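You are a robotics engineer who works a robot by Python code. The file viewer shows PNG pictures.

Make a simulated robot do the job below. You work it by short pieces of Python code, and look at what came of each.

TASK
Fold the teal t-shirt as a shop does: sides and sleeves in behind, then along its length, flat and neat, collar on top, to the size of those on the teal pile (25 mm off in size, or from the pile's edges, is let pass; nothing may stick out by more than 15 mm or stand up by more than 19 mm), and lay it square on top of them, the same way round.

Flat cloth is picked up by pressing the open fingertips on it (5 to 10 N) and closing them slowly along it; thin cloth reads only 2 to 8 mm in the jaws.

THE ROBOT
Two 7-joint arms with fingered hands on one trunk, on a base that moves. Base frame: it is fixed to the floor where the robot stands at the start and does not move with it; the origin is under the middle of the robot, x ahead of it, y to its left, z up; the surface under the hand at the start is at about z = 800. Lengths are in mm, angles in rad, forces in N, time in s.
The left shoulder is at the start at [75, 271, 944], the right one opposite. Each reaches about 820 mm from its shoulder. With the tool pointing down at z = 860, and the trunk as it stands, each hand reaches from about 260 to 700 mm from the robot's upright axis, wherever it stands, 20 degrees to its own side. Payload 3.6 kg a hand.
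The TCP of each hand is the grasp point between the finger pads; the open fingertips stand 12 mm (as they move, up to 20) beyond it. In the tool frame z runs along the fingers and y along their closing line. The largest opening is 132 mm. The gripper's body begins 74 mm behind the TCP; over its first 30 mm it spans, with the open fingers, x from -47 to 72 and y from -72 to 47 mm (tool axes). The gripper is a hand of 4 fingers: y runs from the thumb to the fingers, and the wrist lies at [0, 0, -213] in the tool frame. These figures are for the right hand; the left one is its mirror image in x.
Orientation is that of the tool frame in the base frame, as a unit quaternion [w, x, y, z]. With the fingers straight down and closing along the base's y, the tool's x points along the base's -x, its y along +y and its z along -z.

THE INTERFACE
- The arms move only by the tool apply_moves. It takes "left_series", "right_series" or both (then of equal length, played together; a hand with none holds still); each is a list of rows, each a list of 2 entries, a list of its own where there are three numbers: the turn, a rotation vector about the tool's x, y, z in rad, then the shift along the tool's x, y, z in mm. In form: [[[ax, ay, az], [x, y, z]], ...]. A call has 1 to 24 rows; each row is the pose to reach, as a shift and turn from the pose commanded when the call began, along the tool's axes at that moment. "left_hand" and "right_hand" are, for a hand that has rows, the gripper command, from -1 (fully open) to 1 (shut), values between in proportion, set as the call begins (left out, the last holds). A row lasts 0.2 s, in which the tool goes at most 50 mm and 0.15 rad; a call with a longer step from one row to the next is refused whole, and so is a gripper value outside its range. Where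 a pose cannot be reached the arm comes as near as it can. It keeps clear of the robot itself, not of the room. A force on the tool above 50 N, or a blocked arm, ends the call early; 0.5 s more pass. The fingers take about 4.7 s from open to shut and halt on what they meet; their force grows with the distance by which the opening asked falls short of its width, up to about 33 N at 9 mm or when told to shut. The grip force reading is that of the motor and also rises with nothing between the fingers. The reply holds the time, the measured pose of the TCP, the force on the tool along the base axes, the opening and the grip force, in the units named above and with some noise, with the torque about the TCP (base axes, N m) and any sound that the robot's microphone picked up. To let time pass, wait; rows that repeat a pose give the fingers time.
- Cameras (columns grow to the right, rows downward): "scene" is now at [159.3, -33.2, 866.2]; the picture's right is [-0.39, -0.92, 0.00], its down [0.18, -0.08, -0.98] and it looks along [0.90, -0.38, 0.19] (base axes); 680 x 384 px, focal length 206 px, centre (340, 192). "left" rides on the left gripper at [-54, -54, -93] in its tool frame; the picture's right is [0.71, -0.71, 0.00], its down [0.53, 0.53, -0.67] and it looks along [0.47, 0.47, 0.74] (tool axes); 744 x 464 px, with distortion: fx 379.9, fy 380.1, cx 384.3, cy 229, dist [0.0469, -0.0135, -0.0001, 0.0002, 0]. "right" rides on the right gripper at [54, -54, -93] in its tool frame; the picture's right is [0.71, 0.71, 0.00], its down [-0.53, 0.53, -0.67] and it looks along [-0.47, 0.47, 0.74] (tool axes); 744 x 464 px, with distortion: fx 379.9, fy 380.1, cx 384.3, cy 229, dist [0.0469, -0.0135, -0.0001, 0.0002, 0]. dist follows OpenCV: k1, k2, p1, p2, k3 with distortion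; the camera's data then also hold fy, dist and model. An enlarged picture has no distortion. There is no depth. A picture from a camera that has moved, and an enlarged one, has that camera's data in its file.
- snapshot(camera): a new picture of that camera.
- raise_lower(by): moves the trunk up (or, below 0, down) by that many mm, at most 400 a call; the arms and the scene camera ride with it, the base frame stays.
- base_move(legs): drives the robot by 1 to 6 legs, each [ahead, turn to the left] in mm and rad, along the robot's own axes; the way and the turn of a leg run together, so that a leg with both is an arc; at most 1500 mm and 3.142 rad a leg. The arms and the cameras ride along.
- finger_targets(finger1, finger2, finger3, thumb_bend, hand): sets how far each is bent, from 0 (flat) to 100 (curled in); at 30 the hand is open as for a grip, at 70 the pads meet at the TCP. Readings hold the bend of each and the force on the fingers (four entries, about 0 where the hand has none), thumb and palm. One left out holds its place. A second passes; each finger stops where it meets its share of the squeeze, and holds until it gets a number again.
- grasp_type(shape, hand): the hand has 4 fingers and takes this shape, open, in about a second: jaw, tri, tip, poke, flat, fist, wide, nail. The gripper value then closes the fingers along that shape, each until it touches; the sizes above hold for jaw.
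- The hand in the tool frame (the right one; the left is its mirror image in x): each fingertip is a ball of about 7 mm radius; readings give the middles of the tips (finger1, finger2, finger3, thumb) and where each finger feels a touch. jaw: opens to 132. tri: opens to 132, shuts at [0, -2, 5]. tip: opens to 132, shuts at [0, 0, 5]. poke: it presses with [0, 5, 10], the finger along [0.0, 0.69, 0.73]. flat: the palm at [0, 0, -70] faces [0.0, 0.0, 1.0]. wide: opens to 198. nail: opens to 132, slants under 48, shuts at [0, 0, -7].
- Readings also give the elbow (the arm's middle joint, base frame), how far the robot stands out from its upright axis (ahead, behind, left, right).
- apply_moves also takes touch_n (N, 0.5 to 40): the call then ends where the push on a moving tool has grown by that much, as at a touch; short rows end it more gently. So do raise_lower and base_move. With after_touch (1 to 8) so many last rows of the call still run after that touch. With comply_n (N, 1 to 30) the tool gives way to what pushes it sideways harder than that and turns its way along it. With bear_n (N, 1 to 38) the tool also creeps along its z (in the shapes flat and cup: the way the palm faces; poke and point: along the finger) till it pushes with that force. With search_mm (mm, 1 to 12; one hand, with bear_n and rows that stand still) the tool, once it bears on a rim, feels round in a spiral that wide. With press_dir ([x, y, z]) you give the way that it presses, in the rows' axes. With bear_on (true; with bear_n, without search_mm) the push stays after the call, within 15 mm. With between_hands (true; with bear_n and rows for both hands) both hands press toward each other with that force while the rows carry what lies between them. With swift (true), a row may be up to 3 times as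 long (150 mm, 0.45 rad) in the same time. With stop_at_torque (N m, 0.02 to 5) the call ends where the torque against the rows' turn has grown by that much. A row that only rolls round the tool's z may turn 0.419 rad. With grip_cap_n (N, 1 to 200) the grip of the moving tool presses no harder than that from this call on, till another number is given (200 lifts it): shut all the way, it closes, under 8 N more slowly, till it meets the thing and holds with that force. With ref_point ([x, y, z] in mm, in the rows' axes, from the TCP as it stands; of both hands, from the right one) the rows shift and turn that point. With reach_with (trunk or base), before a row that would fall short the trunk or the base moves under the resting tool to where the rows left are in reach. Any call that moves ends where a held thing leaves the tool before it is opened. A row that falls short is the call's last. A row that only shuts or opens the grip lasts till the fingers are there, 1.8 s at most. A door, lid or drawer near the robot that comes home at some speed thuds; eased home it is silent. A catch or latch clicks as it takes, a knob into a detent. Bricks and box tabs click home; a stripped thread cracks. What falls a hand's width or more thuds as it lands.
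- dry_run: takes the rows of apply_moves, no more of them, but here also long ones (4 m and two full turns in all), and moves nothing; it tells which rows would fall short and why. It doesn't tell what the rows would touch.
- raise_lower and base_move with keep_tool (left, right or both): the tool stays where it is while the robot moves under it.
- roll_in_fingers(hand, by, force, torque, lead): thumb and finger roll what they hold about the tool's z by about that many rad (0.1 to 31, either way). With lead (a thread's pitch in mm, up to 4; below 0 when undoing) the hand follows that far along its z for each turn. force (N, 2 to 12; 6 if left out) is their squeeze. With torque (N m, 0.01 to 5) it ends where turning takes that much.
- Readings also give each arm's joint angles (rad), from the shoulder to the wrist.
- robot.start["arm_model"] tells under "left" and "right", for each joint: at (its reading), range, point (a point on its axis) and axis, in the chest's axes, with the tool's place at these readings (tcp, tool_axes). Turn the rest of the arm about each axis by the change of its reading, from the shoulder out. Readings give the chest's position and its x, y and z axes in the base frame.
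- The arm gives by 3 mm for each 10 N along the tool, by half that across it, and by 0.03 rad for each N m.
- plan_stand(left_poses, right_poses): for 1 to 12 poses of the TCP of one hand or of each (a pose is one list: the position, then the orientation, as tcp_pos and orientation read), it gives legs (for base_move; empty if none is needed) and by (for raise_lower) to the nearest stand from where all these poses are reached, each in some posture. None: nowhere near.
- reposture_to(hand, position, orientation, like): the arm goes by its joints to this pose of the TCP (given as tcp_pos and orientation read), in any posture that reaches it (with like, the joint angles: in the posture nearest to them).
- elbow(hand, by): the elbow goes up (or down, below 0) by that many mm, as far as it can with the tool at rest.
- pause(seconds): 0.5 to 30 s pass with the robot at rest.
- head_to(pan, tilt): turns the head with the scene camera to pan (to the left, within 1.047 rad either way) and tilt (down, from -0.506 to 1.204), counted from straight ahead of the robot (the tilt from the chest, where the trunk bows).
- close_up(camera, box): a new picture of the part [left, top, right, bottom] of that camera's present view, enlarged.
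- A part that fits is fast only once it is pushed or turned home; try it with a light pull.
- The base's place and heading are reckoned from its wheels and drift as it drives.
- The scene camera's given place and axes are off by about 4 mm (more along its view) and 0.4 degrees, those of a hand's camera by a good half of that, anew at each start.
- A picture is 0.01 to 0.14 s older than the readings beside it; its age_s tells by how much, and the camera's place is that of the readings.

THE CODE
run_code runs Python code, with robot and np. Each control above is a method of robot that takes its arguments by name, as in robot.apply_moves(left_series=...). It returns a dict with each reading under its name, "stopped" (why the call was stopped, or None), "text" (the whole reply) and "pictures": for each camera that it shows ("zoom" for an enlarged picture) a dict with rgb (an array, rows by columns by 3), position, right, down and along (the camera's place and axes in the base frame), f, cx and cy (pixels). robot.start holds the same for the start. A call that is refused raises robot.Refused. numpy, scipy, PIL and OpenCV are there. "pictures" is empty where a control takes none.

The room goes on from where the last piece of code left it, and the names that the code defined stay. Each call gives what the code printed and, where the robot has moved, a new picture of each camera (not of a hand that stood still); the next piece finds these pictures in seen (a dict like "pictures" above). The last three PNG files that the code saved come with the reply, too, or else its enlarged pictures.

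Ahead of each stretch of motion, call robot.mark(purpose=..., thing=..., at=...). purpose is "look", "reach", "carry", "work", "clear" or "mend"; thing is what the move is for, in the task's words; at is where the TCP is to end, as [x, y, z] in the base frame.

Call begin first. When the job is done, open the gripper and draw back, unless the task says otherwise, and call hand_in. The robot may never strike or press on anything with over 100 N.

Request:
begin()

```text
The code runs in /workdir/runs/start0.
time: 0.0
left_tcp_pos: [418.5, 9.8, 1120.5]
left_orientation: [0.0, -0.002, 1.0, -0.003]
left_contact_force: [0.0, 0.0, 0.0]
left_torque: [0.0, 0.0, 0.0]
left_opening: 131.9
left_gripper_force: 0.0
left_shape: jaw
left_bend: [30.0, 30.0, 30.0, 30.0]
left_finger forces: [0.0, 0.1, 0.1, 0.0, 0.0, 0.0]
left_fingertips: [[-72.3, -0.2, 4.4], [-0.4, 72.9, 4.5], [71.5, 1.2, 4.7], [0.7, -73.3, 5.0]]
left_joint angles: [2.876, 0.389, -2.18, 0.731, -0.255, 1.939, -0.787]
left_elbow: [228.2, 187.1, 1204.1]
right_tcp_pos: [378.2, -303.1, 1028.7]
right_orientation: [0.001, 0.003, 1.0, 0.001]
right_contact_force: [0.0, 0.0, 0.0]
right_torque: [0.0, 0.0, 0.0]
right_opening: 131.9
right_gripper_force: 0.0
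right_shape: jaw
right_bend: [30.0, 30.0, 30.0, 30.0]
right_finger forces: [0.0, 0.1, 0.1, 0.0, 0.0, 0.1]
right_fingertips: [[71.7, 0.3, 5.3], [-0.1, 71.5, 5.3], [-71.9, -0.4, 4.8], [-0.3, -72.8, 4.9]]
right_joint angles: [2.756, 1.45, -1.864, 1.768, 2.332, -1.873, -0.714]
right_elbow: [184.0, -492.0, 1137.8]
trunk travel left (down, up): [-188.0, 488.0]
robot x, y, heading: [0.7, 1.1, 0.0]
stands out: [500.0, 260.0, 340.0, 570.0]
chest position: [43.1, 0.0, 910.7]
chest axes: [[0.9793, 0.0001, -0.2025], [-0.0001, 1.0, 0.0], [0.2025, 0.0, 0.9793]]
head pan, tilt: [-0.403, -0.194]
at 0 s; pictures: scene, right, left
```

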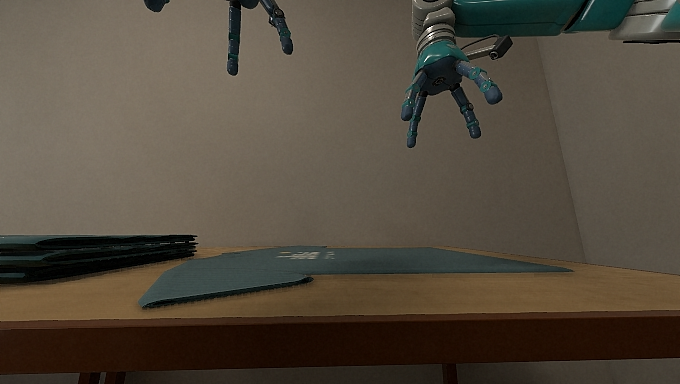

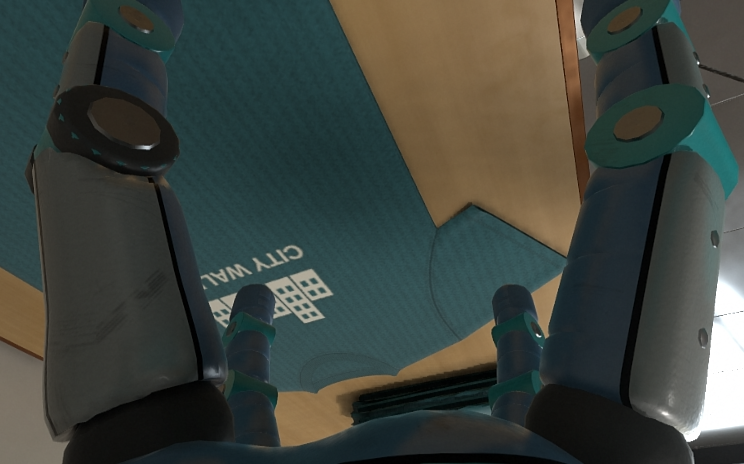

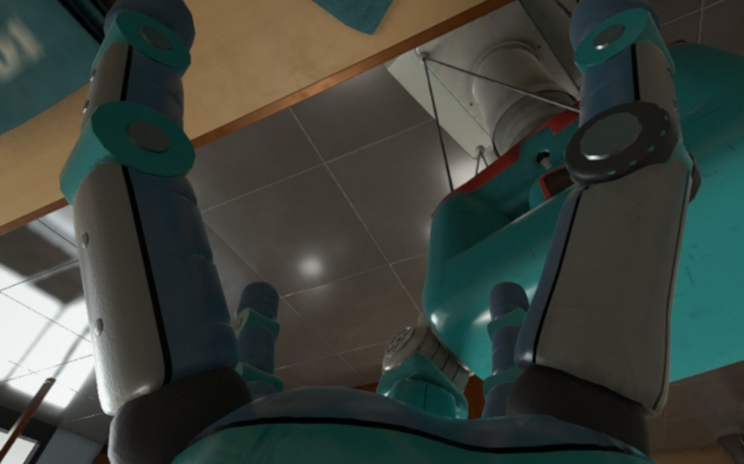

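```python
s=robot.start
for k,v in s.items():
    if k not in('pictures','text'): print(k,v)
for c,p in s['pictures'].items():
    print(c,{k:v for k,v in p.items() if k!='rgb'})
print([m for m in dir(robot) if not m.startswith('_')])
```

```text
stopped None
time 0.0
left_tcp_pos [418.5, 9.8, 1120.5]
left_orientation [0.0, -0.002, 1.0, -0.003]
left_contact_force [0.0, 0.0, 0.0]
left_torque [0.0, 0.0, 0.0]
left_opening 131.9
left_gripper_force 0.0
left_shape jaw
left_bend [30.0, 30.0, 30.0, 30.0]
left_finger forces [0.0, 0.1, 0.1, 0.0, 0.0, 0.0]
left_fingertips [[-72.3, -0.2, 4.4], [-0.4, 72.9, 4.5], [71.5, 1.2, 4.7], [0.7, -73.3, 5.0]]
left_joint angles [2.876, 0.389, -2.18, 0.731, -0.255, 1.939, -0.787]
left_elbow [228.2, 187.1, 1204.1]
right_tcp_pos [378.2, -303.1, 1028.7]
right_orientation [0.001, 0.003, 1.0, 0.001]
right_contact_force [0.0, 0.0, 0.0]
right_torque [0.0, 0.0, 0.0]
right_opening 131.9
right_gripper_force 0.0
right_shape jaw
right_bend [30.0, 30.0, 30.0, 30.0]
right_finger forces [0.0, 0.1, 0.1, 0.0, 0.0, 0.1]
right_fingertips [[71.7, 0.3, 5.3], [-0.1, 71.5, 5.3], [-71.9, -0.4, 4.8], [-0.3, -72.8, 4.9]]
right_joint angles [2.756, 1.45, -1.864, 1.768, 2.332, -1.873, -0.714]
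right_elbow [184.0, -492.0, 1137.8]
trunk travel left (down, up) [-188.0, 488.0]
robot x, y, heading [0.7, 1.1, 0.0]
stands out [500.0, 260.0, 340.0, 570.0]
chest position [43.1, 0.0, 910.7]
chest axes [[0.9793, 0.0001, -0.2025], [-0.0001, 1.0, 0.0], [0.2025, 0.0, 0.9793]]
head pan, tilt [-0.403, -0.194]
arm_model {'left': {'at': [2.87648, 0.38921, -2.18027, 0.73129, -0.25534, 1.93976, -0.78802], 'range': [[-1.15192, 2.96706], [-0.40143, 2.56563], [-2.56563, 2.56563], [0.03491, 2.51327], [-2.86234, 2.86234], [-2.00713, 2.00713], [-3.00197, 3.00197]], 'point': [[18.9, 214.6, 1.3], [24.1, 271.0, 39.1], [48.5, 252.4, 127.5], [122.0, 186.9, 324.6], [167.7, 139.2, 395.2], [280.4, 11.3, 491.5], [291.6, 10.9, 437.7]], 'axis': [[0.0003, -0.9554, -0.2955], [-0.9653, -0.0774, 0.2495], [-0.2602, 0.1988, -0.9449], [0.778, 0.6228, -0.0832], [-0.5756, 0.6534, -0.4918], [0.6892, 0.7113, 0.1384], [-0.2029, 0.0061, 0.9792]], 'slides': [False, False, False, False, False, False, False], 'tcp': [323.6, 9.9, 283.1], 'tool_axes': [[-0.9792, -0.0033, -0.2029], [-0.002, 1.0, -0.0067], [0.2029, -0.0061, -0.9792]]}, 'right': {'at': [2.75535, 1.45072, -1.86471, 1.76802, 2.33106, -1.87221, -0.71454], 'range': [[-1.15192, 2.96706], [-0.40143, 2.56563], [-2.56563, 2.56563], [0.03491, 2.51327], [-2.86234, 2.86234], [-2.00713, 2.00713], [-3.00197, 3.00197]], 'point': [[18.9, -214.5, 1.4], [26.4, -271.1, 38.4], [40.8, -342.3, 97.4], [91.6, -491.5, 251.4], [150.6, -443.8, 311.3], [259.3, -303.2, 393.5], [270.6, -303.2, 339.7]], 'axis': [[-0.0003, -0.9553, 0.2956], [0.9267, -0.1113, -0.359], [0.153, -0.7606, 0.6309], [-0.7875, 0.2918, 0.5428], [0.5554, 0.7178, 0.4199], [0.7362, -0.6592, 0.1531], [0.2044, 0.001, -0.9789]], 'slides': [False, False, False, False, False, False, False], 'tcp': [302.8, -303.0,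 185.1], 'tool_axes': [[-0.9789, 0.0053, -0.2044], [0.005, 1.0, 0.002], [0.2044, 0.001, -0.9789]]}}
scene {'position': array([159.3, -33.2, 866.2]), 'right': array([-3.922e-01, -9.199e-01,  3.000e-04]), 'down': array([ 0.1763, -0.0755, -0.9814]), 'along': array([ 0.9028, -0.3849,  0.1918]), 'f': 205.9, 'cx': 340.0, 'cy': 192.0, 'age_s': 0.096}
right {'position': array([ 323.8, -357. , 1122.5]), 'right': array([-7.028e-01,  7.114e-01, -2.000e-04]), 'down': array([0.5284, 0.5222, 0.6695]), 'along': array([ 0.4763,  0.4705, -0.7428]), 'f': 379.9, 'cx': 384.3, 'cy': 229.0, 'fy': 380.1, 'dist': array([ 0.0469, -0.0135, -0.0001,  0.0002,  0.    ]), 'model': 'radial', 'age_s': 0.119}
left {'position': array([ 474.3,  -43.9, 1214.7]), 'right': array([-0.7053, -0.7089,  0.0046]), 'down': array([-0.5271,  0.5287,  0.6653]), 'along': array([-0.4741,  0.4668, -0.7465]), 'f': 379.9, 'cx': 384.3, 'cy': 229.0, 'fy': 380.1, 'dist': array([ 0.0469, -0.0135, -0.0001,  0.0002,  0.    ]), 'model': 'radial', 'age_s': 0.11}
['Refused', 'start']
at 0 s; pictures: none, as the robot has not moved
```

```python
robot.mark(purpose="look", thing="teal t-shirt and teal pile", at=[378,-303,1380])
r=robot.raise_lower(by=350)
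print(r['text'])
r=robot.head_to(pan=0.0, tilt=0.75)
print(r['text'])
```

```text
time: 4.6
left_tcp_pos: [395.8, 10.4, 1490.1]
left_orientation: [0.028, -0.002, 1.0, -0.008]
left_contact_force: [-0.3, -0.2, 0.2]
left_torque: [0.03, -0.04, 0.0]
left_opening: 131.9
left_gripper_force: 0.2
left_shape: jaw
left_bend: [30.0, 30.0, 30.0, 30.0]
left_finger forces: [0.1, 0.0, 0.0, 0.0, 0.0, 0.1]
left_fingertips: [[-72.3, -0.2, 4.4], [-0.4, 72.9, 4.5], [71.5, 1.2, 4.7], [0.7, -73.3, 5.0]]
left_joint angles: [2.695, 0.216, -2.552, 0.487, 0.061, 2.012, -0.976]
left_elbow: [187.1, 150.9, 1541.9]
right_tcp_pos: [378.5, -303.2, 1378.3]
right_orientation: [-0.001, 0.002, 1.0, 0.0]
right_contact_force: [0.2, 0.0, 0.2]
right_torque: [0.0, 0.03, 0.01]
right_opening: 131.9
right_gripper_force: 0.1
right_shape: jaw
right_bend: [30.0, 30.0, 30.0, 30.0]
right_finger forces: [0.0, 0.0, 0.1, 0.0, 0.0, 0.0]
right_fingertips: [[71.7, 0.3, 5.3], [-0.1, 71.5, 5.3], [-71.9, -0.4, 4.8], [-0.3, -72.8, 4.9]]
right_joint angles: [2.063, 1.321, -1.286, 1.625, 2.171, -2.014, -0.67]
right_elbow: [201.0, -485.9, 1455.1]
trunk travel left (down, up): [-538.0, 138.0]
robot x, y, heading: [0.7, 1.1, 0.0]
stands out: [480.0, 260.0, 350.0, 560.0]
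chest position: [2.1, -0.1, 1260.4]
chest axes: [[1.0, 0.0001, -0.0059], [-0.0001, 1.0, 0.0001], [0.0059, -0.0001, 1.0]]
head pan, tilt: [-0.403, -0.194]
the left hand was carried 23.0 mm aside
time: 6.3
left_tcp_pos: [395.9, 10.6, 1490.3]
left_orientation: [0.028, -0.002, 1.0, -0.007]
left_contact_force: [0.1, -0.2, 0.0]
left_torque: [0.03, 0.01, 0.0]
left_opening: 131.9
left_gripper_force: 0.2
left_shape: jaw
left_bend: [30.0, 30.0, 30.0, 30.0]
left_finger forces: [0.0, 0.0, 0.0, 0.0, 0.0, 0.1]
left_fingertips: [[-72.3, -0.2, 4.4], [-0.4, 72.9, 4.5], [71.5, 1.2, 4.7], [0.7, -73.3, 5.0]]
left_joint angles: [2.693, 0.215, -2.552, 0.485, 0.061, 2.014, -0.976]
left_elbow: [187.0, 151.0, 1540.9]
right_tcp_pos: [378.6, -303.1, 1378.8]
right_orientation: [-0.001, 0.002, 1.0, 0.001]
right_contact_force: [0.3, 0.0, 0.2]
right_torque: [0.0, 0.03, 0.01]
right_opening: 131.9
right_gripper_force: 0.0
right_shape: jaw
right_bend: [30.0, 30.0, 30.0, 30.0]
right_finger forces: [0.0, 0.0, 0.0, 0.0, 0.0, 0.1]
right_fingertips: [[71.7, 0.3, 5.3], [-0.1, 71.5, 5.3], [-71.9, -0.4, 4.8], [-0.3, -72.8, 4.9]]
right_joint angles: [2.065, 1.321, -1.286, 1.623, 2.171, -2.014, -0.67]
right_elbow: [201.0, -485.9, 1455.1]
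trunk travel left (down, up): [-538.0, 138.0]
robot x, y, heading: [0.7, 1.1, 0.0]
stands out: [480.0, 260.0, 350.0, 560.0]
chest position: [2.2, -0.1, 1260.5]
chest axes: [[1.0, 0.0001, -0.006], [-0.0001, 1.0, 0.0001], [0.006, 0.0, 1.0]]
head pan, tilt: [0.0, 0.749]
at 6 s; pictures: scene, right, left
```

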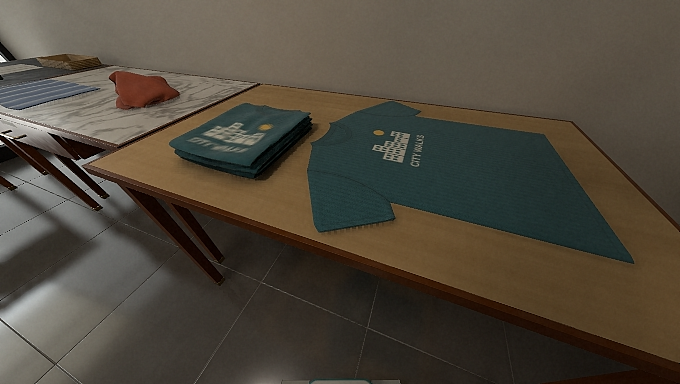

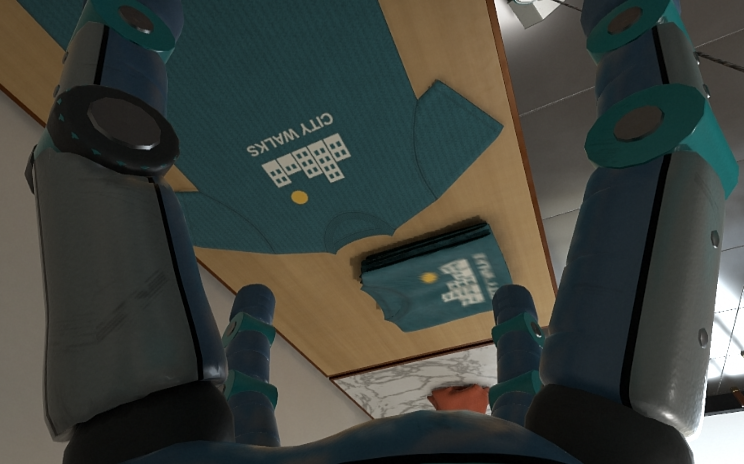

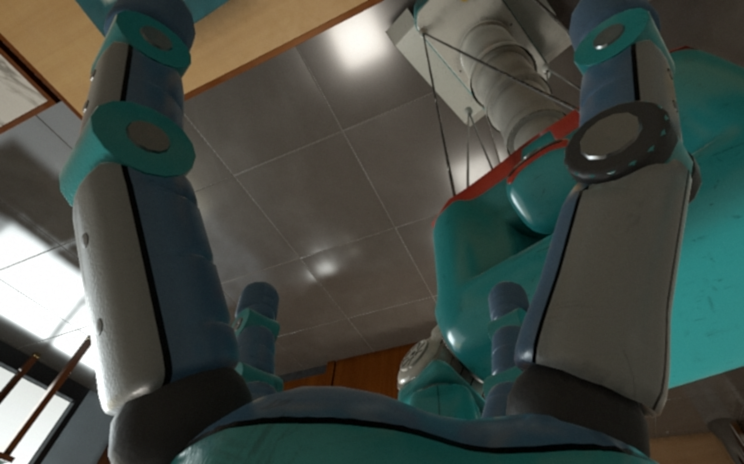

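```python
import cv2, numpy as np
from PIL import Image, ImageDraw
from scipy.spatial.transform import Rotation as Rot
def proj(p,P):
    P=np.asarray(P,float); d=P-p['position']
    x=d@p['right']; y=d@p['down']; z=d@p['along']
    z=np.where(z>1e-6,z,np.nan)
    a=x/z; b=y/z
    if 'dist' in p and p.get('dist') is not None:
        k1,k2,p1,p2,k3=p['dist']; r2=a*a+b*b
        m=1+k1*r2+k2*r2**2+k3*r2**3
        a,b=a*m+2*p1*a*b+p2*(r2+2*a*a), b*m+p1*(r2+2*b*b)+2*p2*a*b
        a=np.where(r2<2.2,a,np.nan)
    return np.stack([p['cx']+p['f']*a, p['cy']+p.get('fy',p['f'])*b],-1)
def ray(p,u,v):
    if 'dist' in p and p.get('dist') is not None:
        K=np.array([[p['f'],0,p['cx']],[0,p.get('fy',p['f']),p['cy']],[0,0,1]])
        a,b=cv2.undistortPoints(np.array([[[u,v]]],float),K,np.array(p['dist'],float))[0,0]
    else: a=(u-p['cx'])/p['f']; b=(v-p['cy'])/p['f']
    d=a*p['right']+b*p['down']+p['along']; return d/np.linalg.norm(d)
def bp(p,u,v,z=800):
    d=ray(p,u,v); return p['position']+d*(z-p['position'][2])/d[2]
def tri(obs):
    A=np.zeros((3,3));b=np.zeros(3)
    for p,u,v in obs:
        d=ray(p,u,v);M=np.eye(3)-np.outer(d,d);A+=M;b+=M@p['position']
    X=np.linalg.solve(A,b)
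    return X,[np.linalg.norm(np.cross(X-p['position'],ray(p,u,v))) for p,u,v in obs]
def save(a,n): Image.fromarray(np.asarray(a).astype(np.uint8)).save(n)
S0=dict(seen)
print({k:v for k,v in seen['scene'].items() if k!='rgb'})
z1=robot.close_up(camera='scene',box=[150,80,350,200])['pictures']['zoom']
z2=robot.close_up(camera='scene',box=[290,80,660,290])['pictures']['zoom']
print(z1['rgb'].shape,{k:v for k,v in z1.items() if k!='rgb'})
for n,(u,v) in dict(tabL=(82,166),tabFarL=(260,84),tabFarR=(572,121),tabnear=(600,350),hemN=(634,263),hemF=(544,134),slN1=(319,232),slN2=(396,219),armN=(390,203)).items():
    print(n,bp(seen['scene'],u,v).round())
```

```text
{'position': array([ 1.5990e+02, -1.0000e-01,  1.1411e+03]), 'right': array([-7.e-04, -1.e+00,  0.e+00]), 'down': array([-6.818e-01,  5.000e-04, -7.315e-01]), 'along': array([ 7.315e-01, -5.000e-04, -6.818e-01]), 'f': 205.9, 'cx': 340.0, 'cy': 192.0, 'age_s': 0.123}
(384, 680, 3) {'position': array([ 1.5990e+02, -1.0000e-01,  1.1411e+03]), 'right': array([-7.e-04, -1.e+00,  0.e+00]), 'down': array([-6.818e-01,  5.000e-04, -7.315e-01]), 'along': array([ 7.315e-01, -5.000e-04, -6.818e-01]), 'f': 658.9, 'cx': 628.0, 'cy': 358.4, 'age_s': 0.123}
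tabL [634. 725. 800.]
tabFarL [1406.  444.  800.]
tabFarR [ 927. -895.  800.]
tabnear [ 217. -347.  800.]
hemN [ 341. -522.  800.]
hemF [ 822. -711.  800.]
slN1 [408.  42. 800.]
slN2 [ 441. -120.  800.]
armN [ 489. -115.  800.]
at 6 s; pictures: 005_zoom.png, 006_zoom.png
```

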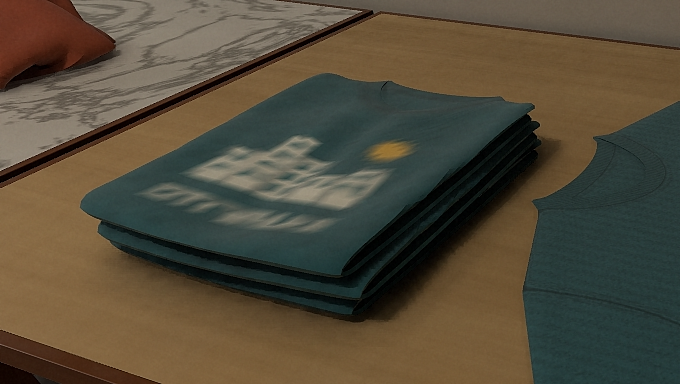

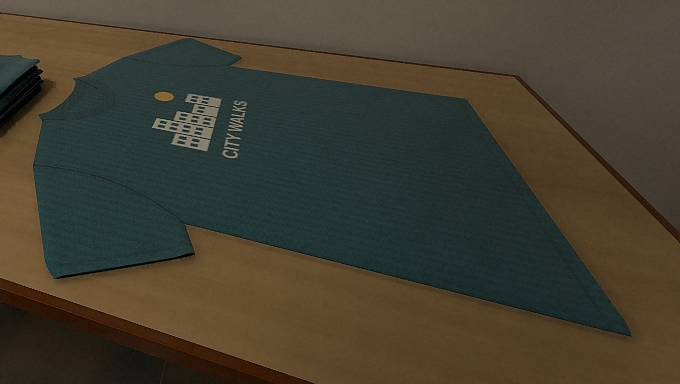

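```python
def zooms(cam,boxes):
    return [robot.close_up(camera=cam,box=b)['pictures']['zoom'] for b in boxes]
def ortho(pics,O,ang,xr,yr,z=800,res=1.0,grid=50):
    # frame: X axis at angle ang (toward wall), Y to left. image: up = +X, left = +Y
    ex=np.array([np.cos(ang),np.sin(ang),0]);ey=np.array([-np.sin(ang),np.cos(ang),0])
    xs=np.arange(xr[1],xr[0],-res);ys=np.arange(yr[1],yr[0],-res)
    P=np.array([O[0],O[1],z])+xs[:,None,None]*ex+ys[None,:,None]*ey
    out=np.zeros(P.shape,np.uint8)
    for p in pics:
        uv=proj(p,P);h,w=p['rgb'].shape[:2]
        ok=(uv[...,0]>=1)&(uv[...,0]<w-1)&(uv[...,1]>=1)&(uv[...,1]<h-1)
        uv=np.nan_to_num(uv).astype(np.float32)
        im=cv2.remap(np.ascontiguousarray(p['rgb']),uv[...,0]-0.5,uv[...,1]-0.5,cv2.INTER_LINEAR)
        out[ok]=im[ok]
    raw=out.copy()
    out=(255*(out/255.)**0.7).astype(np.uint8)
    if grid:
        ov=out.copy()
        for x in range(int(np.ceil(xr[0]/grid))*grid,int(xr[1])+1,grid):
            r_=int((xr[1]-x)/res);cv2.line(ov,(0,r_),(out.shape[1],r_),(255,255,255),1);cv2.putText(out,str(x),(2,r_-2),0,0.4,(255,255,0),1);cv2.putText(ov,str(x),(2,r_-2),0,0.4,(255,255,0),1)
        for y in range(int(np.ceil(yr[0]/grid))*grid,int(yr[1])+1,grid):
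            c_=int((yr[1]-y)/res);cv2.line(ov,(c_,0),(c_,out.shape[0]),(255,255,255),1);cv2.putText(out,str(y),(c_+2,12),0,0.4,(255,255,0),1);cv2.putText(ov,str(y),(c_+2,12),0,0.4,(255,255,0),1)
        out=cv2.addWeighted(ov,0.25,out,0.75,0)
    return out,raw
def tiles(cam='scene',box=(0,0,680,384),w=170):
    h=w*384/680; B=[]
    nx=int(np.ceil((box[2]-box[0])/(w-4)));ny=int(np.ceil((box[3]-box[1])/(h-4)))
    for i in range(nx):
        for j in range(ny):
            l=min(box[0]+i*(w-4),680-w);t=min(box[1]+j*(h-4),384-h)
            B.append([int(l),int(t),int(l+w),int(t+h)])
    return zooms(cam,B)
T0=tiles(box=(70,70,680,384))
a=bp(seen['scene'],82,166);b=bp(seen['scene'],600,350)
print(np.arctan2(*(a-b)[[1,0]])-np.pi/2)
o,_=ortho([seen['scene']]+T0,(0,0),-0.37,(250,1250),(-600,1000),res=1.25)
save(o,'o1.png')
o,_=ortho([seen['right']],(0,0),-0.37,(250,1250),(-600,1000),res=1.25)
save(o,'o2.png')
print(tri([(S0['scene'],319,232),(S0['right'],504,126),(robot.start['pictures']['right'],567,259),(robot.start['pictures']['scene'],140,306)]))
```

```text
-0.3709775791622043
(array([407.4560664 ,  44.94271993, 800.5127785 ]), [np.float64(3.040581515599468), np.float64(1.5469602980995516), np.float64(4.319430968647764), np.float64(6.119074292916038)])
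at 6 s; pictures: o1.png, o2.png
```

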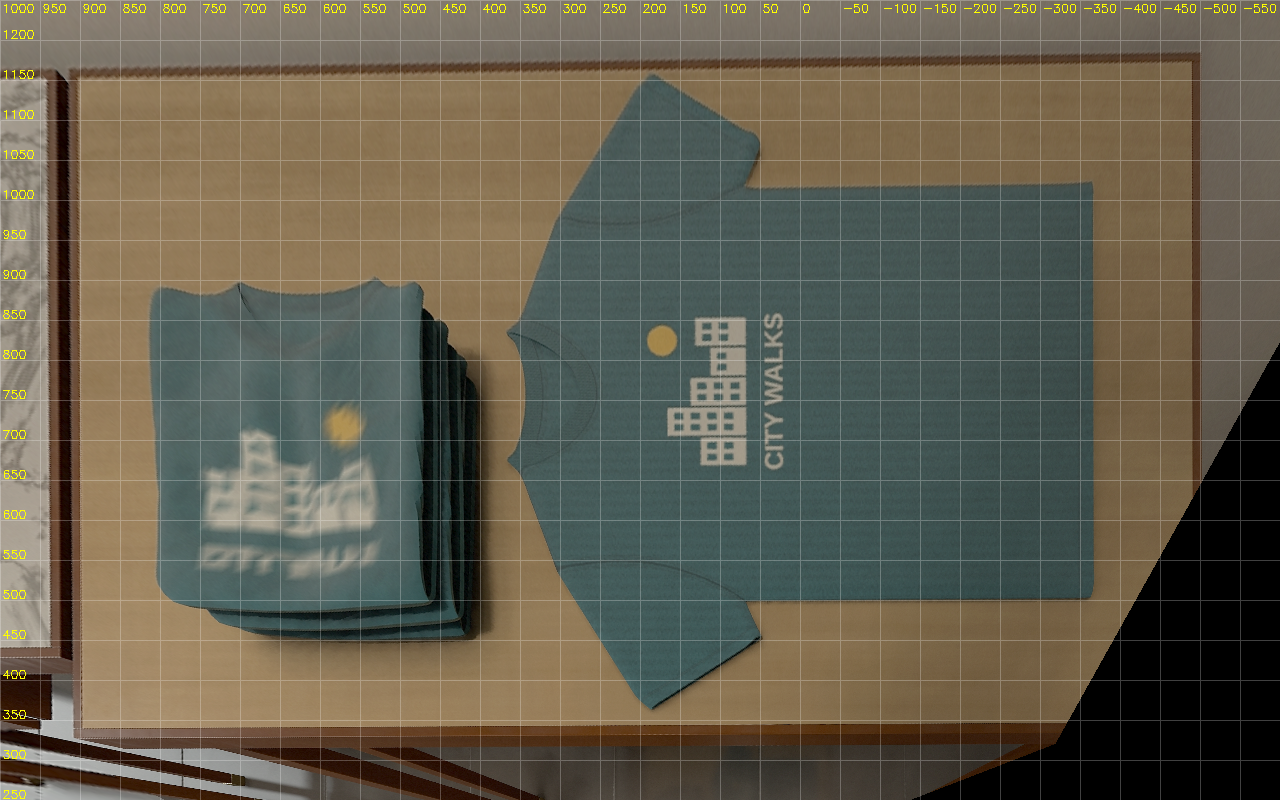

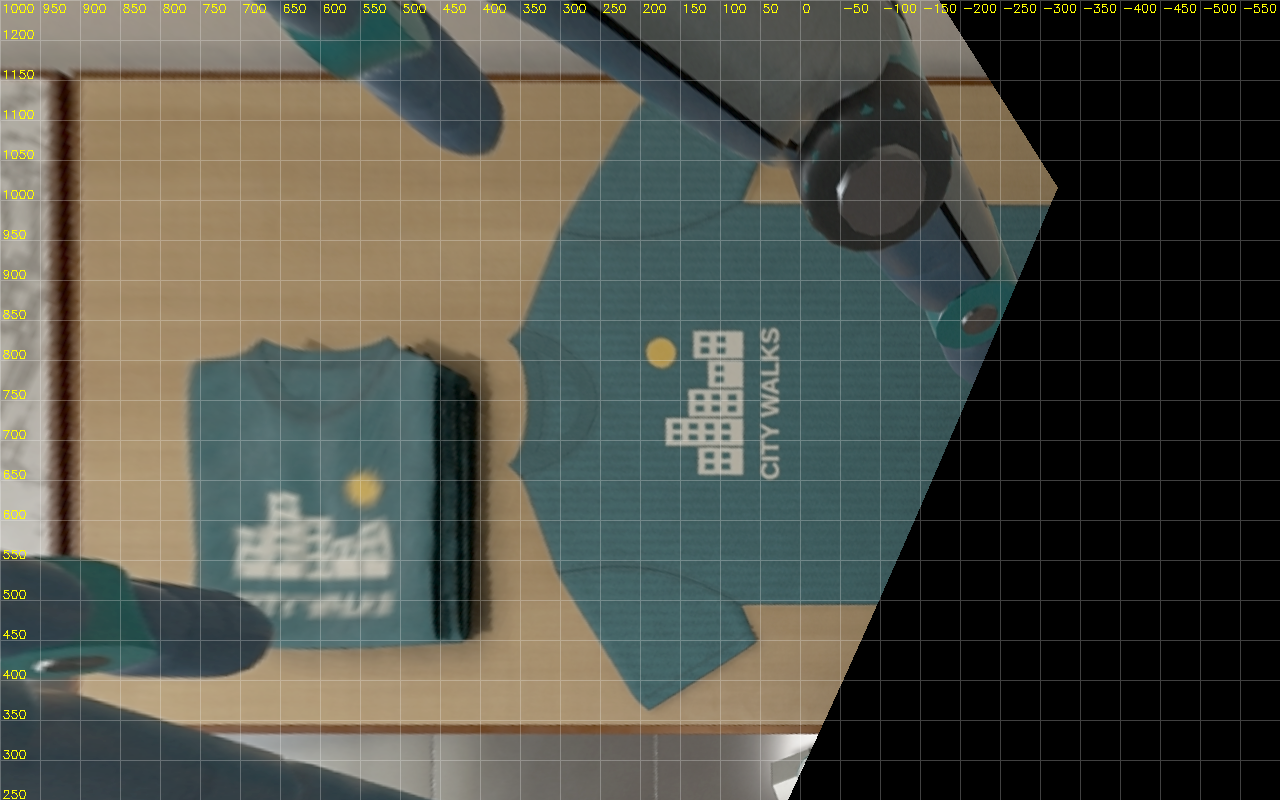

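```python
def bright(a,g=0.6): return (255*(a/255.)**g).astype(np.uint8)
za=robot.close_up(camera='scene',box=[215,105,328,185])['pictures']['zoom']
zb=robot.close_up(camera='scene',box=[300,180,413,244])['pictures']['zoom']
zc=robot.close_up(camera='right',box=[310,190,530,345])['pictures']['zoom']
zd=robot.close_up(camera='scene',box=[160,120,273,184])['pictures']['zoom']
ze=robot.close_up(camera='scene',box=[290,100,403,164])['pictures']['zoom']
save(np.vstack([np.hstack([bright(zd['rgb']),bright(za['rgb'])]),np.hstack([bright(zb['rgb']),bright(ze['rgb'])])]),'a.png')
save(cv2.resize(bright(zc['rgb']),None,fx=1.6,fy=1.6,interpolation=cv2.INTER_CUBIC),'c.png')
print(za['f'],zc['f'],zc['rgb'].shape)
```

```text
988.3 1136.5 (462, 744, 3)
at 6 s; pictures: a.png, c.png
```

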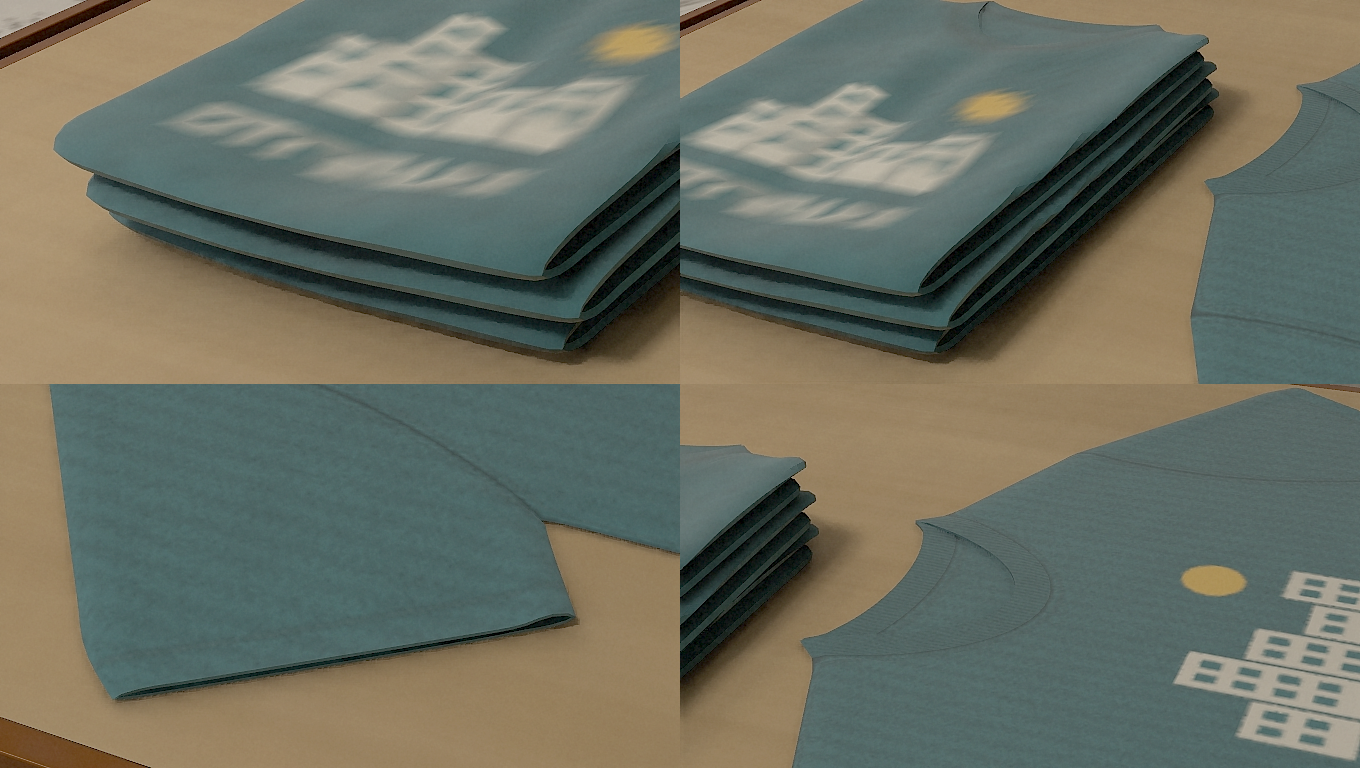

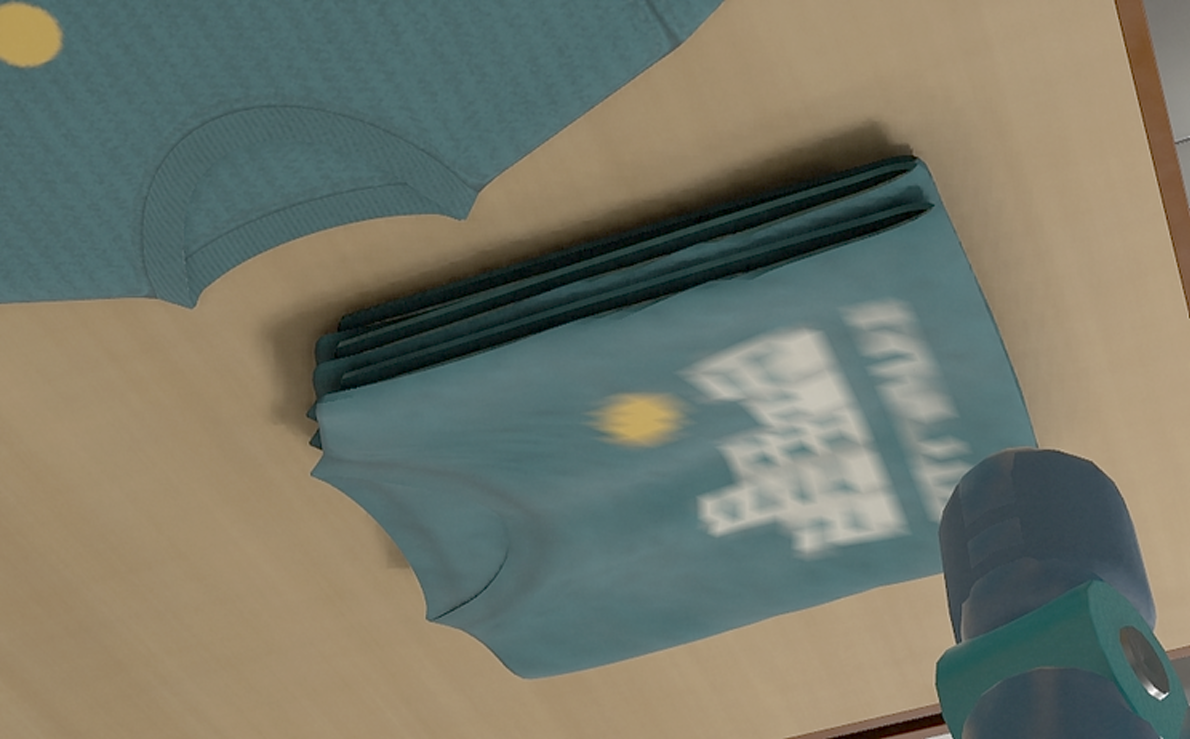

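```python
A0=-0.37
def toT(P,a=None):
    a=A0 if a is None else a
    P=np.asarray(P,float);c,s_=np.cos(a),np.sin(a)
    return np.array([c*P[0]+s_*P[1],-s_*P[0]+c*P[1],P[2]])
k=1/1.6
for n,obs in dict(nearR=[(za,238,294),(zc,933*k,205*k)],farR=[(za,527,40),(zc,320*k,405*k)],neckR=[(za,480,26),(zc,311*k,474*k)],neckL=[(za,305,3),(zc,428*k,620*k)],farL=[(z1,325,73),(zc,523*k,678*k)],sun=[(za,310,107),(zc,637*k,418*k)],
   botR=[(za,260,352),(zc,915*k,157*k)],shneckN=[(ze,122,256),(zc,466*k,219*k)],shneckF=[(ze,237,138),(zc,192*k,308*k)],shsun=[(ze,533,196),(zc,22*k,33*k)]).items():
    X,e=tri(obs);print(n,toT(X).round(),np.round(e,1))
for z in (850,):
    o1,_=ortho([S0['scene']]+T0,(0,0),A0,(380,860),(340,780),z=z,res=0.7)
    o2,_=ortho([S0['right'],zc],(0,0),A0,(380,860),(340,780),z=z,res=0.7)
    save(np.hstack([o1,o2]),'o1.png')
print(robot.plan_stand.__doc__ if hasattr(robot.plan_stand,'__doc__') else '')
```

```text
nearR [449. 405. 848.] [0.5 0.5]
farR [768. 406. 856.] [0.4 0.4]
neckR [803. 466. 845.] [0.3 0.3]
neckL [805. 626. 838.] [2.4 2.4]
farL [766. 680. 856.] [1.3 1.3]
sun [624. 486. 854.] [1.9 1.9]
botR [451. 407. 809.] [0.5 0.5]
shneckN [666. 360. 806.] [0.4 0.4]
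shneckF [823. 361. 805.] [0.5 0.5]
shsun [804. 169. 810.] [1.3 1.3]
None
at 6 s; pictures: o1.png
```

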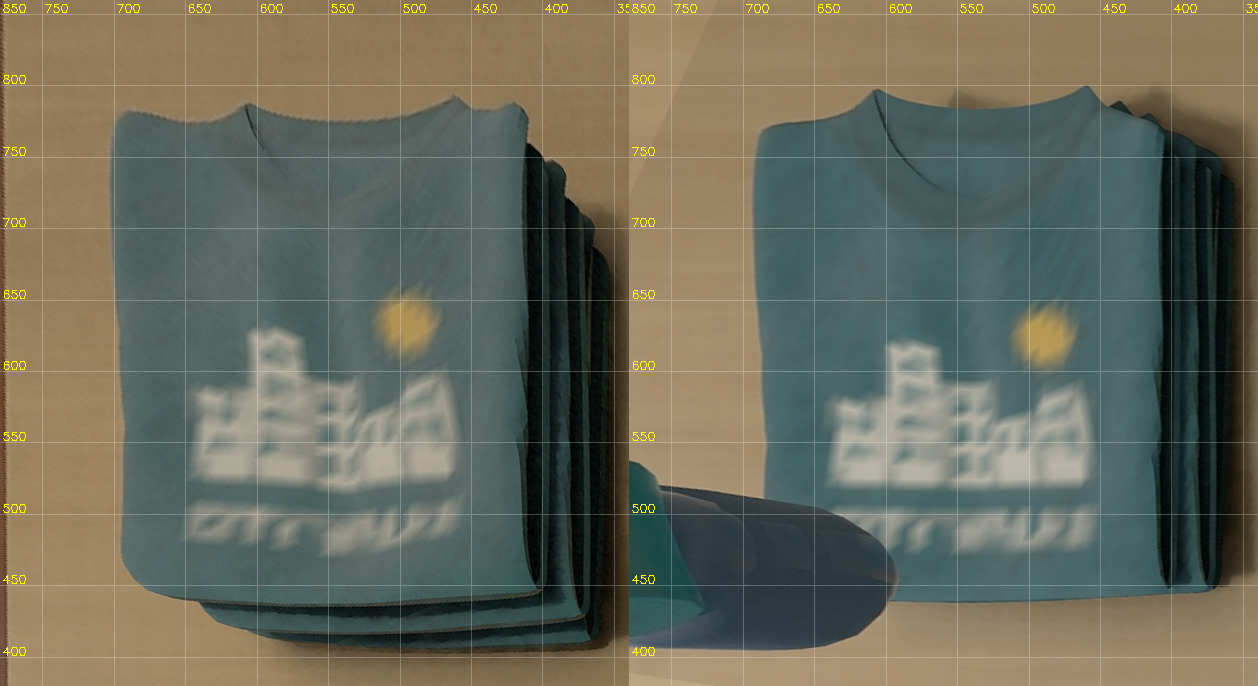

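```python
L0=robot.start['pictures']['left'];L1=S0['left']
print(tri([(L0,388,62),(L1,388,27)]),tri([(L0,420,52),(L1,423,32)]),tri([(L0,480,150),(L1,470,110)]))
zl=robot.close_up(camera='left',box=[370,0,744,233])['pictures']['zoom']
save(bright(zl['rgb'],0.8),'a.png')
AM=robot.start['arm_model']
def fk(side,q):
    m=AM[side];R=np.eye(3);t=np.zeros(3);pts=[]
    for i in range(7):
        p=np.array(m['point'][i]);a=np.array(m['axis'][i]);a=a/np.linalg.norm(a)
        pts.append(R@p+t)
        Ri=Rot.from_rotvec(a*(q[i]-m['at'][i])).as_matrix()
        t=R@(p-Ri@p)+t;R=R@Ri
    return R@np.array(m['tcp'])+t, R@np.array(m['tool_axes']).T, np.array(pts)
Rc=np.array(r['chest axes']).T;pc=np.array(r['chest position'])
for sd in('left','right'):
    p,R,pts=fk(sd,r[sd+'_joint angles']);print(Rc@p+pc,r[sd+'_tcp_pos']);print((Rc@R).round(2));print((pts@Rc.T+pc).round())
```

```text
(array([300.8874052 , 123.92102588, 485.51991862]), [np.float64(7.062821036234004), np.float64(7.062821036234017)]) (array([161.4391458 , 116.62054818, 111.60671808]), [np.float64(4.542465603087843), np.float64(4.542465603087806)]) (array([-117.44136966,  147.34417731,  253.07946419]), [np.float64(4.818748787705093), np.float64(4.818748787705201)])
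[ 394.98335957   10.68335528 1491.58281991] [395.9, 10.6, 1490.3]
[[-1.   -0.    0.06]
 [-0.    1.   -0.01]
 [-0.06 -0.01 -1.  ]]
[[  21.  215. 1262.]
 [  30.  271. 1298.]
 [  71.  239. 1376.]
 [ 187.  151. 1541.]
 [ 241.  111. 1611.]
 [ 383.   14. 1704.]
 [ 386.   13. 1649.]]
[ 377.37703342 -303.05021954 1380.78726371] [378.6, -303.1, 1378.8]
[[-1.    0.01  0.  ]
 [ 0.01  1.    0.  ]
 [-0.    0.   -1.  ]]
[[  21. -215. 1262.]
 [  39. -274. 1290.]
 [  82. -343. 1335.]
 [ 200. -486. 1455.]
 [ 267. -441. 1509.]
 [ 377. -303. 1594.]
 [ 377. -303. 1539.]]
at 6 s; pictures: a.png
```

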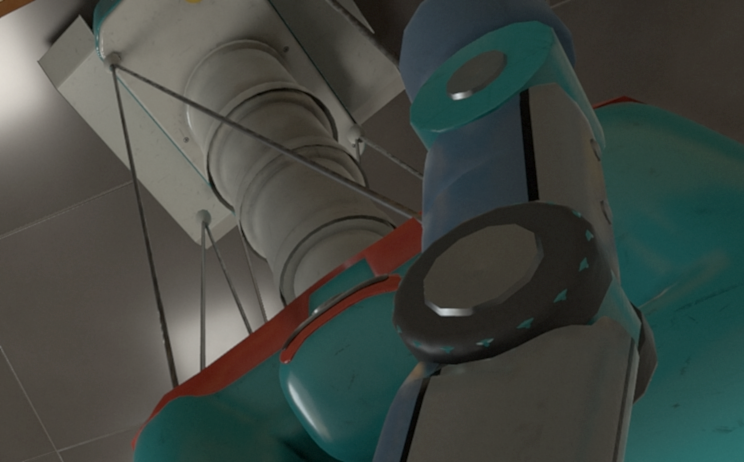

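```python
from scipy.optimize import least_squares
def Rtool(yaw,tilt=0.0,roll=0.0):
    # yaw: direction of tool y in the base plane; tilt>0: fingers point toward tool +y side ; roll>0: fingers point toward tool +x side
    y=np.array([np.cos(yaw),np.sin(yaw),0]);z=np.array([0,0,-1.]);x=np.cross(y,z)
    return np.stack([x,y,z],1)@Rot.from_rotvec([-tilt,0,0]).as_matrix()@Rot.from_rotvec([0,roll,0]).as_matrix()
def ik(sd,P,R,q0,pc,Rc=np.eye(3)):
    rg=np.array(AM[sd]['range']);q0=np.clip(q0,rg[:,0]+.06,rg[:,1]-.06)
    def f(q):
        p,Rq,_=fk(sd,q)
        return np.r_[Rc@p+pc-P,300*Rot.from_matrix(R.T@Rc@Rq).as_rotvec(),0.5*(q-q0)]
    s_=least_squares(f,q0,bounds=(rg[:,0]+.05,rg[:,1]-.05))
    return s_.x,np.linalg.norm(s_.fun[:6])
for cz in(1260,1180,1100):
  print('chest',cz)
  for yaw in (np.pi,0):
    for P in ([490,-365,812],[540,-365,1080],[300,-365,812],[580,-365,812],[620,-365,812],[300,-365,1080]):
        q,e=ik('right',np.array(P),Rtool(yaw),np.array(r['right_joint angles']),np.array([10,0,cz]))
        print(round(yaw,1),P,q.round(2),round(e))
```

```text
chest 1260
3.1 [490, -365, 812] [ 1.09  0.93 -1.67  1.29  1.56 -0.92 -2.54] 0
3.1 [540, -365, 1080] [ 1.47  1.14 -1.46  1.39  1.76 -1.45 -2.61] 0
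3.1 [300, -365, 812] [ 1.08  1.26 -1.95  2.04  0.99 -0.78 -1.88] 0
3.1 [580, -365, 812] [ 1.06  0.59 -1.38  0.6   1.58 -1.11 -2.95] 3
3.1 [620, -365, 812] [ 1.1   0.54 -1.4   0.51  1.57 -1.09 -2.95] 30
3.1 [300, -365, 1080] [ 1.55  1.76 -1.61  2.42  1.7  -1.29 -2.21] 0
0 [490, -365, 812] [ 1.08  0.93 -1.65  1.29  1.54 -0.93  0.6 ] 0
0 [540, -365, 1080] [ 1.58  1.14 -1.63  1.39  1.85 -1.37  0.51] 0
0 [300, -365, 812] [ 0.68  1.29 -1.43  2.04  0.99 -1.    1.08] 0
0 [580, -365, 812] [ 1.13  0.57 -1.65  0.54  1.84 -1.05  0.14] 0
0 [620, -365, 812] [ 1.14  0.41 -1.57  0.19  1.86 -1.09 -0.04] 23
0 [300, -365, 1080] [ 1.58  1.76 -1.65  2.42  1.7  -1.29  0.93] 0
chest 1180
3.1 [490, -365, 812] [ 1.21  1.08 -1.63  1.49  1.58 -1.05 -2.49] 0
3.1 [540, -365, 1080] [ 1.59  1.15 -1.4   1.34  1.81 -1.61 -2.63] 0
3.1 [300, -365, 812] [ 1.2   1.43 -1.88  2.24  1.14 -0.91 -1.97] 0
3.1 [580, -365, 812] [ 1.22  0.79 -1.55  0.91  1.71 -1.16 -2.81] 0
3.1 [620, -365, 812] [ 1.19  0.62 -1.34  0.59  1.58 -1.25 -2.95] 11
3.1 [300, -365, 1080] [ 1.71  1.81 -1.48  2.37  1.94 -1.5  -2.26] 0
0 [490, -365, 812] [ 1.22  1.08 -1.64  1.49  1.59 -1.04  0.65] 0
0 [540, -365, 1080] [ 1.72  1.16 -1.61  1.34  1.91 -1.52  0.48] 0
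0 [300, -365, 812] [ 0.93  1.45 -1.54  2.24  1.14 -1.03  1.1 ] 0
0 [580, -365, 812] [ 1.27  0.79 -1.66  0.91  1.8  -1.11  0.32] 0
0 [620, -365, 812] [ 1.25  0.46 -1.59  0.22  1.89 -1.25 -0.04] 0
0 [300, -365, 1080] [ 1.78  1.81 -1.55  2.37  1.94 -1.49  0.87] 0
chest 1100
3.1 [490, -365, 812] [ 1.32  1.19 -1.57  1.6   1.64 -1.19 -2.48] 0
3.1 [540, -365, 1080] [ 1.72  1.13 -1.36  1.21  1.84 -1.78 -2.68] 0
3.1 [300, -365, 812] [ 1.33  1.6  -1.77  2.37  1.36 -1.06 -2.08] 0
3.1 [580, -365, 812] [ 1.34  0.91 -1.52  1.07  1.72 -1.28 -2.75] 0
3.1 [620, -365, 812] [ 1.36  0.72 -1.52  0.68  1.77 -1.33 -2.94] 0
3.1 [300, -365, 1080] [ 1.83  1.79 -1.34  2.24  2.12 -1.72 -2.28] 0
0 [490, -365, 812] [ 1.37  1.19 -1.64  1.6   1.67 -1.15  0.66] 0
0 [540, -365, 1080] [ 1.85  1.14 -1.59  1.21  1.96 -1.69  0.43] 0
0 [300, -365, 812] [ 1.23  1.61 -1.65  2.37  1.36 -1.09  1.05] 0
0 [580, -365, 812] [ 1.4   0.91 -1.65  1.07  1.82 -1.22  0.38] 0
0 [620, -365, 812] [ 1.39  0.72 -1.63  0.68  1.87 -1.29  0.19] 0
0 [300, -365, 1080] [ 1.94  1.79 -1.46  2.24  2.11 -1.7   0.86] 0
at 6 s; pictures: none, as the robot has not moved
```

```python
robot.mark(purpose="reach", thing="teal t-shirt", at=[370,-465,1378])
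r=robot.base_move(legs=[[40,-0.37],[95,0]])
def show(r,keys=('tcp_pos','orientation','contact_force','opening','gripper_force')):
    print('t',r['time'],'stopped',r['stopped'],'base',r['robot x, y, heading'],'chest',r['chest position'])
    for sd in('left','right'):
        print(' ',sd,*[f"{k}={r.get(sd+'_'+k)}" for k in keys])
    known=('time','left_','right_','trunk','robot x','stands','chest','head')
    for l in r['text'].split('\n'):
        if not l.startswith(known): print('  >',l)
show(r)
```

```text
t 9.1 stopped None base [129.2, -30.3, -0.371] chest [131.0, -32.9, 1260.5]
  left tcp_pos=[502.0, -164.7, 1490.4] orientation=[0.026, 0.181, 0.983, -0.013] contact_force=[-0.2, 0.5, 0.0] opening=131.9 gripper_force=0.2
  right tcp_pos=[372.7, -451.0, 1379.2] orientation=[0.0, 0.185, 0.983, 0.0] contact_force=[0.3, -0.2, 0.2] opening=131.9 gripper_force=0.1
at 9 s; pictures: scene, right, left
```

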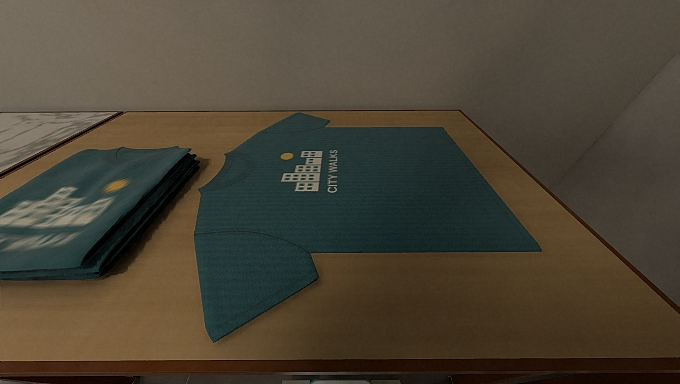

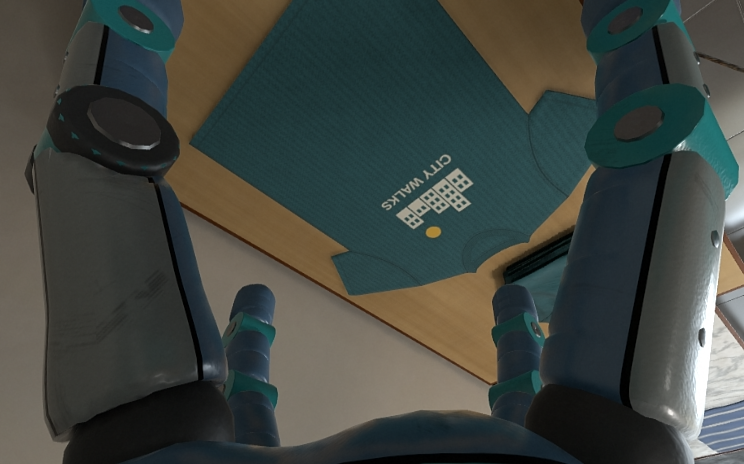

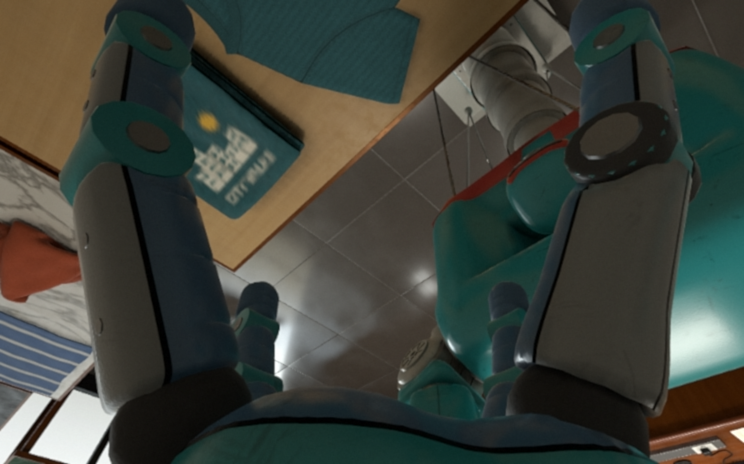

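```python
S1=dict(seen)
T1=tiles(box=(0,95,600,384))
o,_=ortho([S1['scene']]+T1,(0,0),A0,(320,1180),(-450,750),z=804,res=1.0)
save(o,'o1.png')
zr=zooms('right',[[170,0,400,143],[380,0,610,143],[170,130,400,273],[380,130,610,273],[280,200,510,343]])
o,_=ortho([S1['right']]+zr,(0,0),A0,(320,1180),(-450,750),z=804,res=1.0)
save(o,'o2.png')
zl=zooms('left',[[170,0,430,162],[150,100,410,262]])
o,_=ortho([S1['left']]+zl,(0,0),A0,(320,1180),(-450,750),z=804,res=1.0)
save(o,'o3.png')
```

```text
at 9 s; pictures: o1.png, o2.png, o3.png
```

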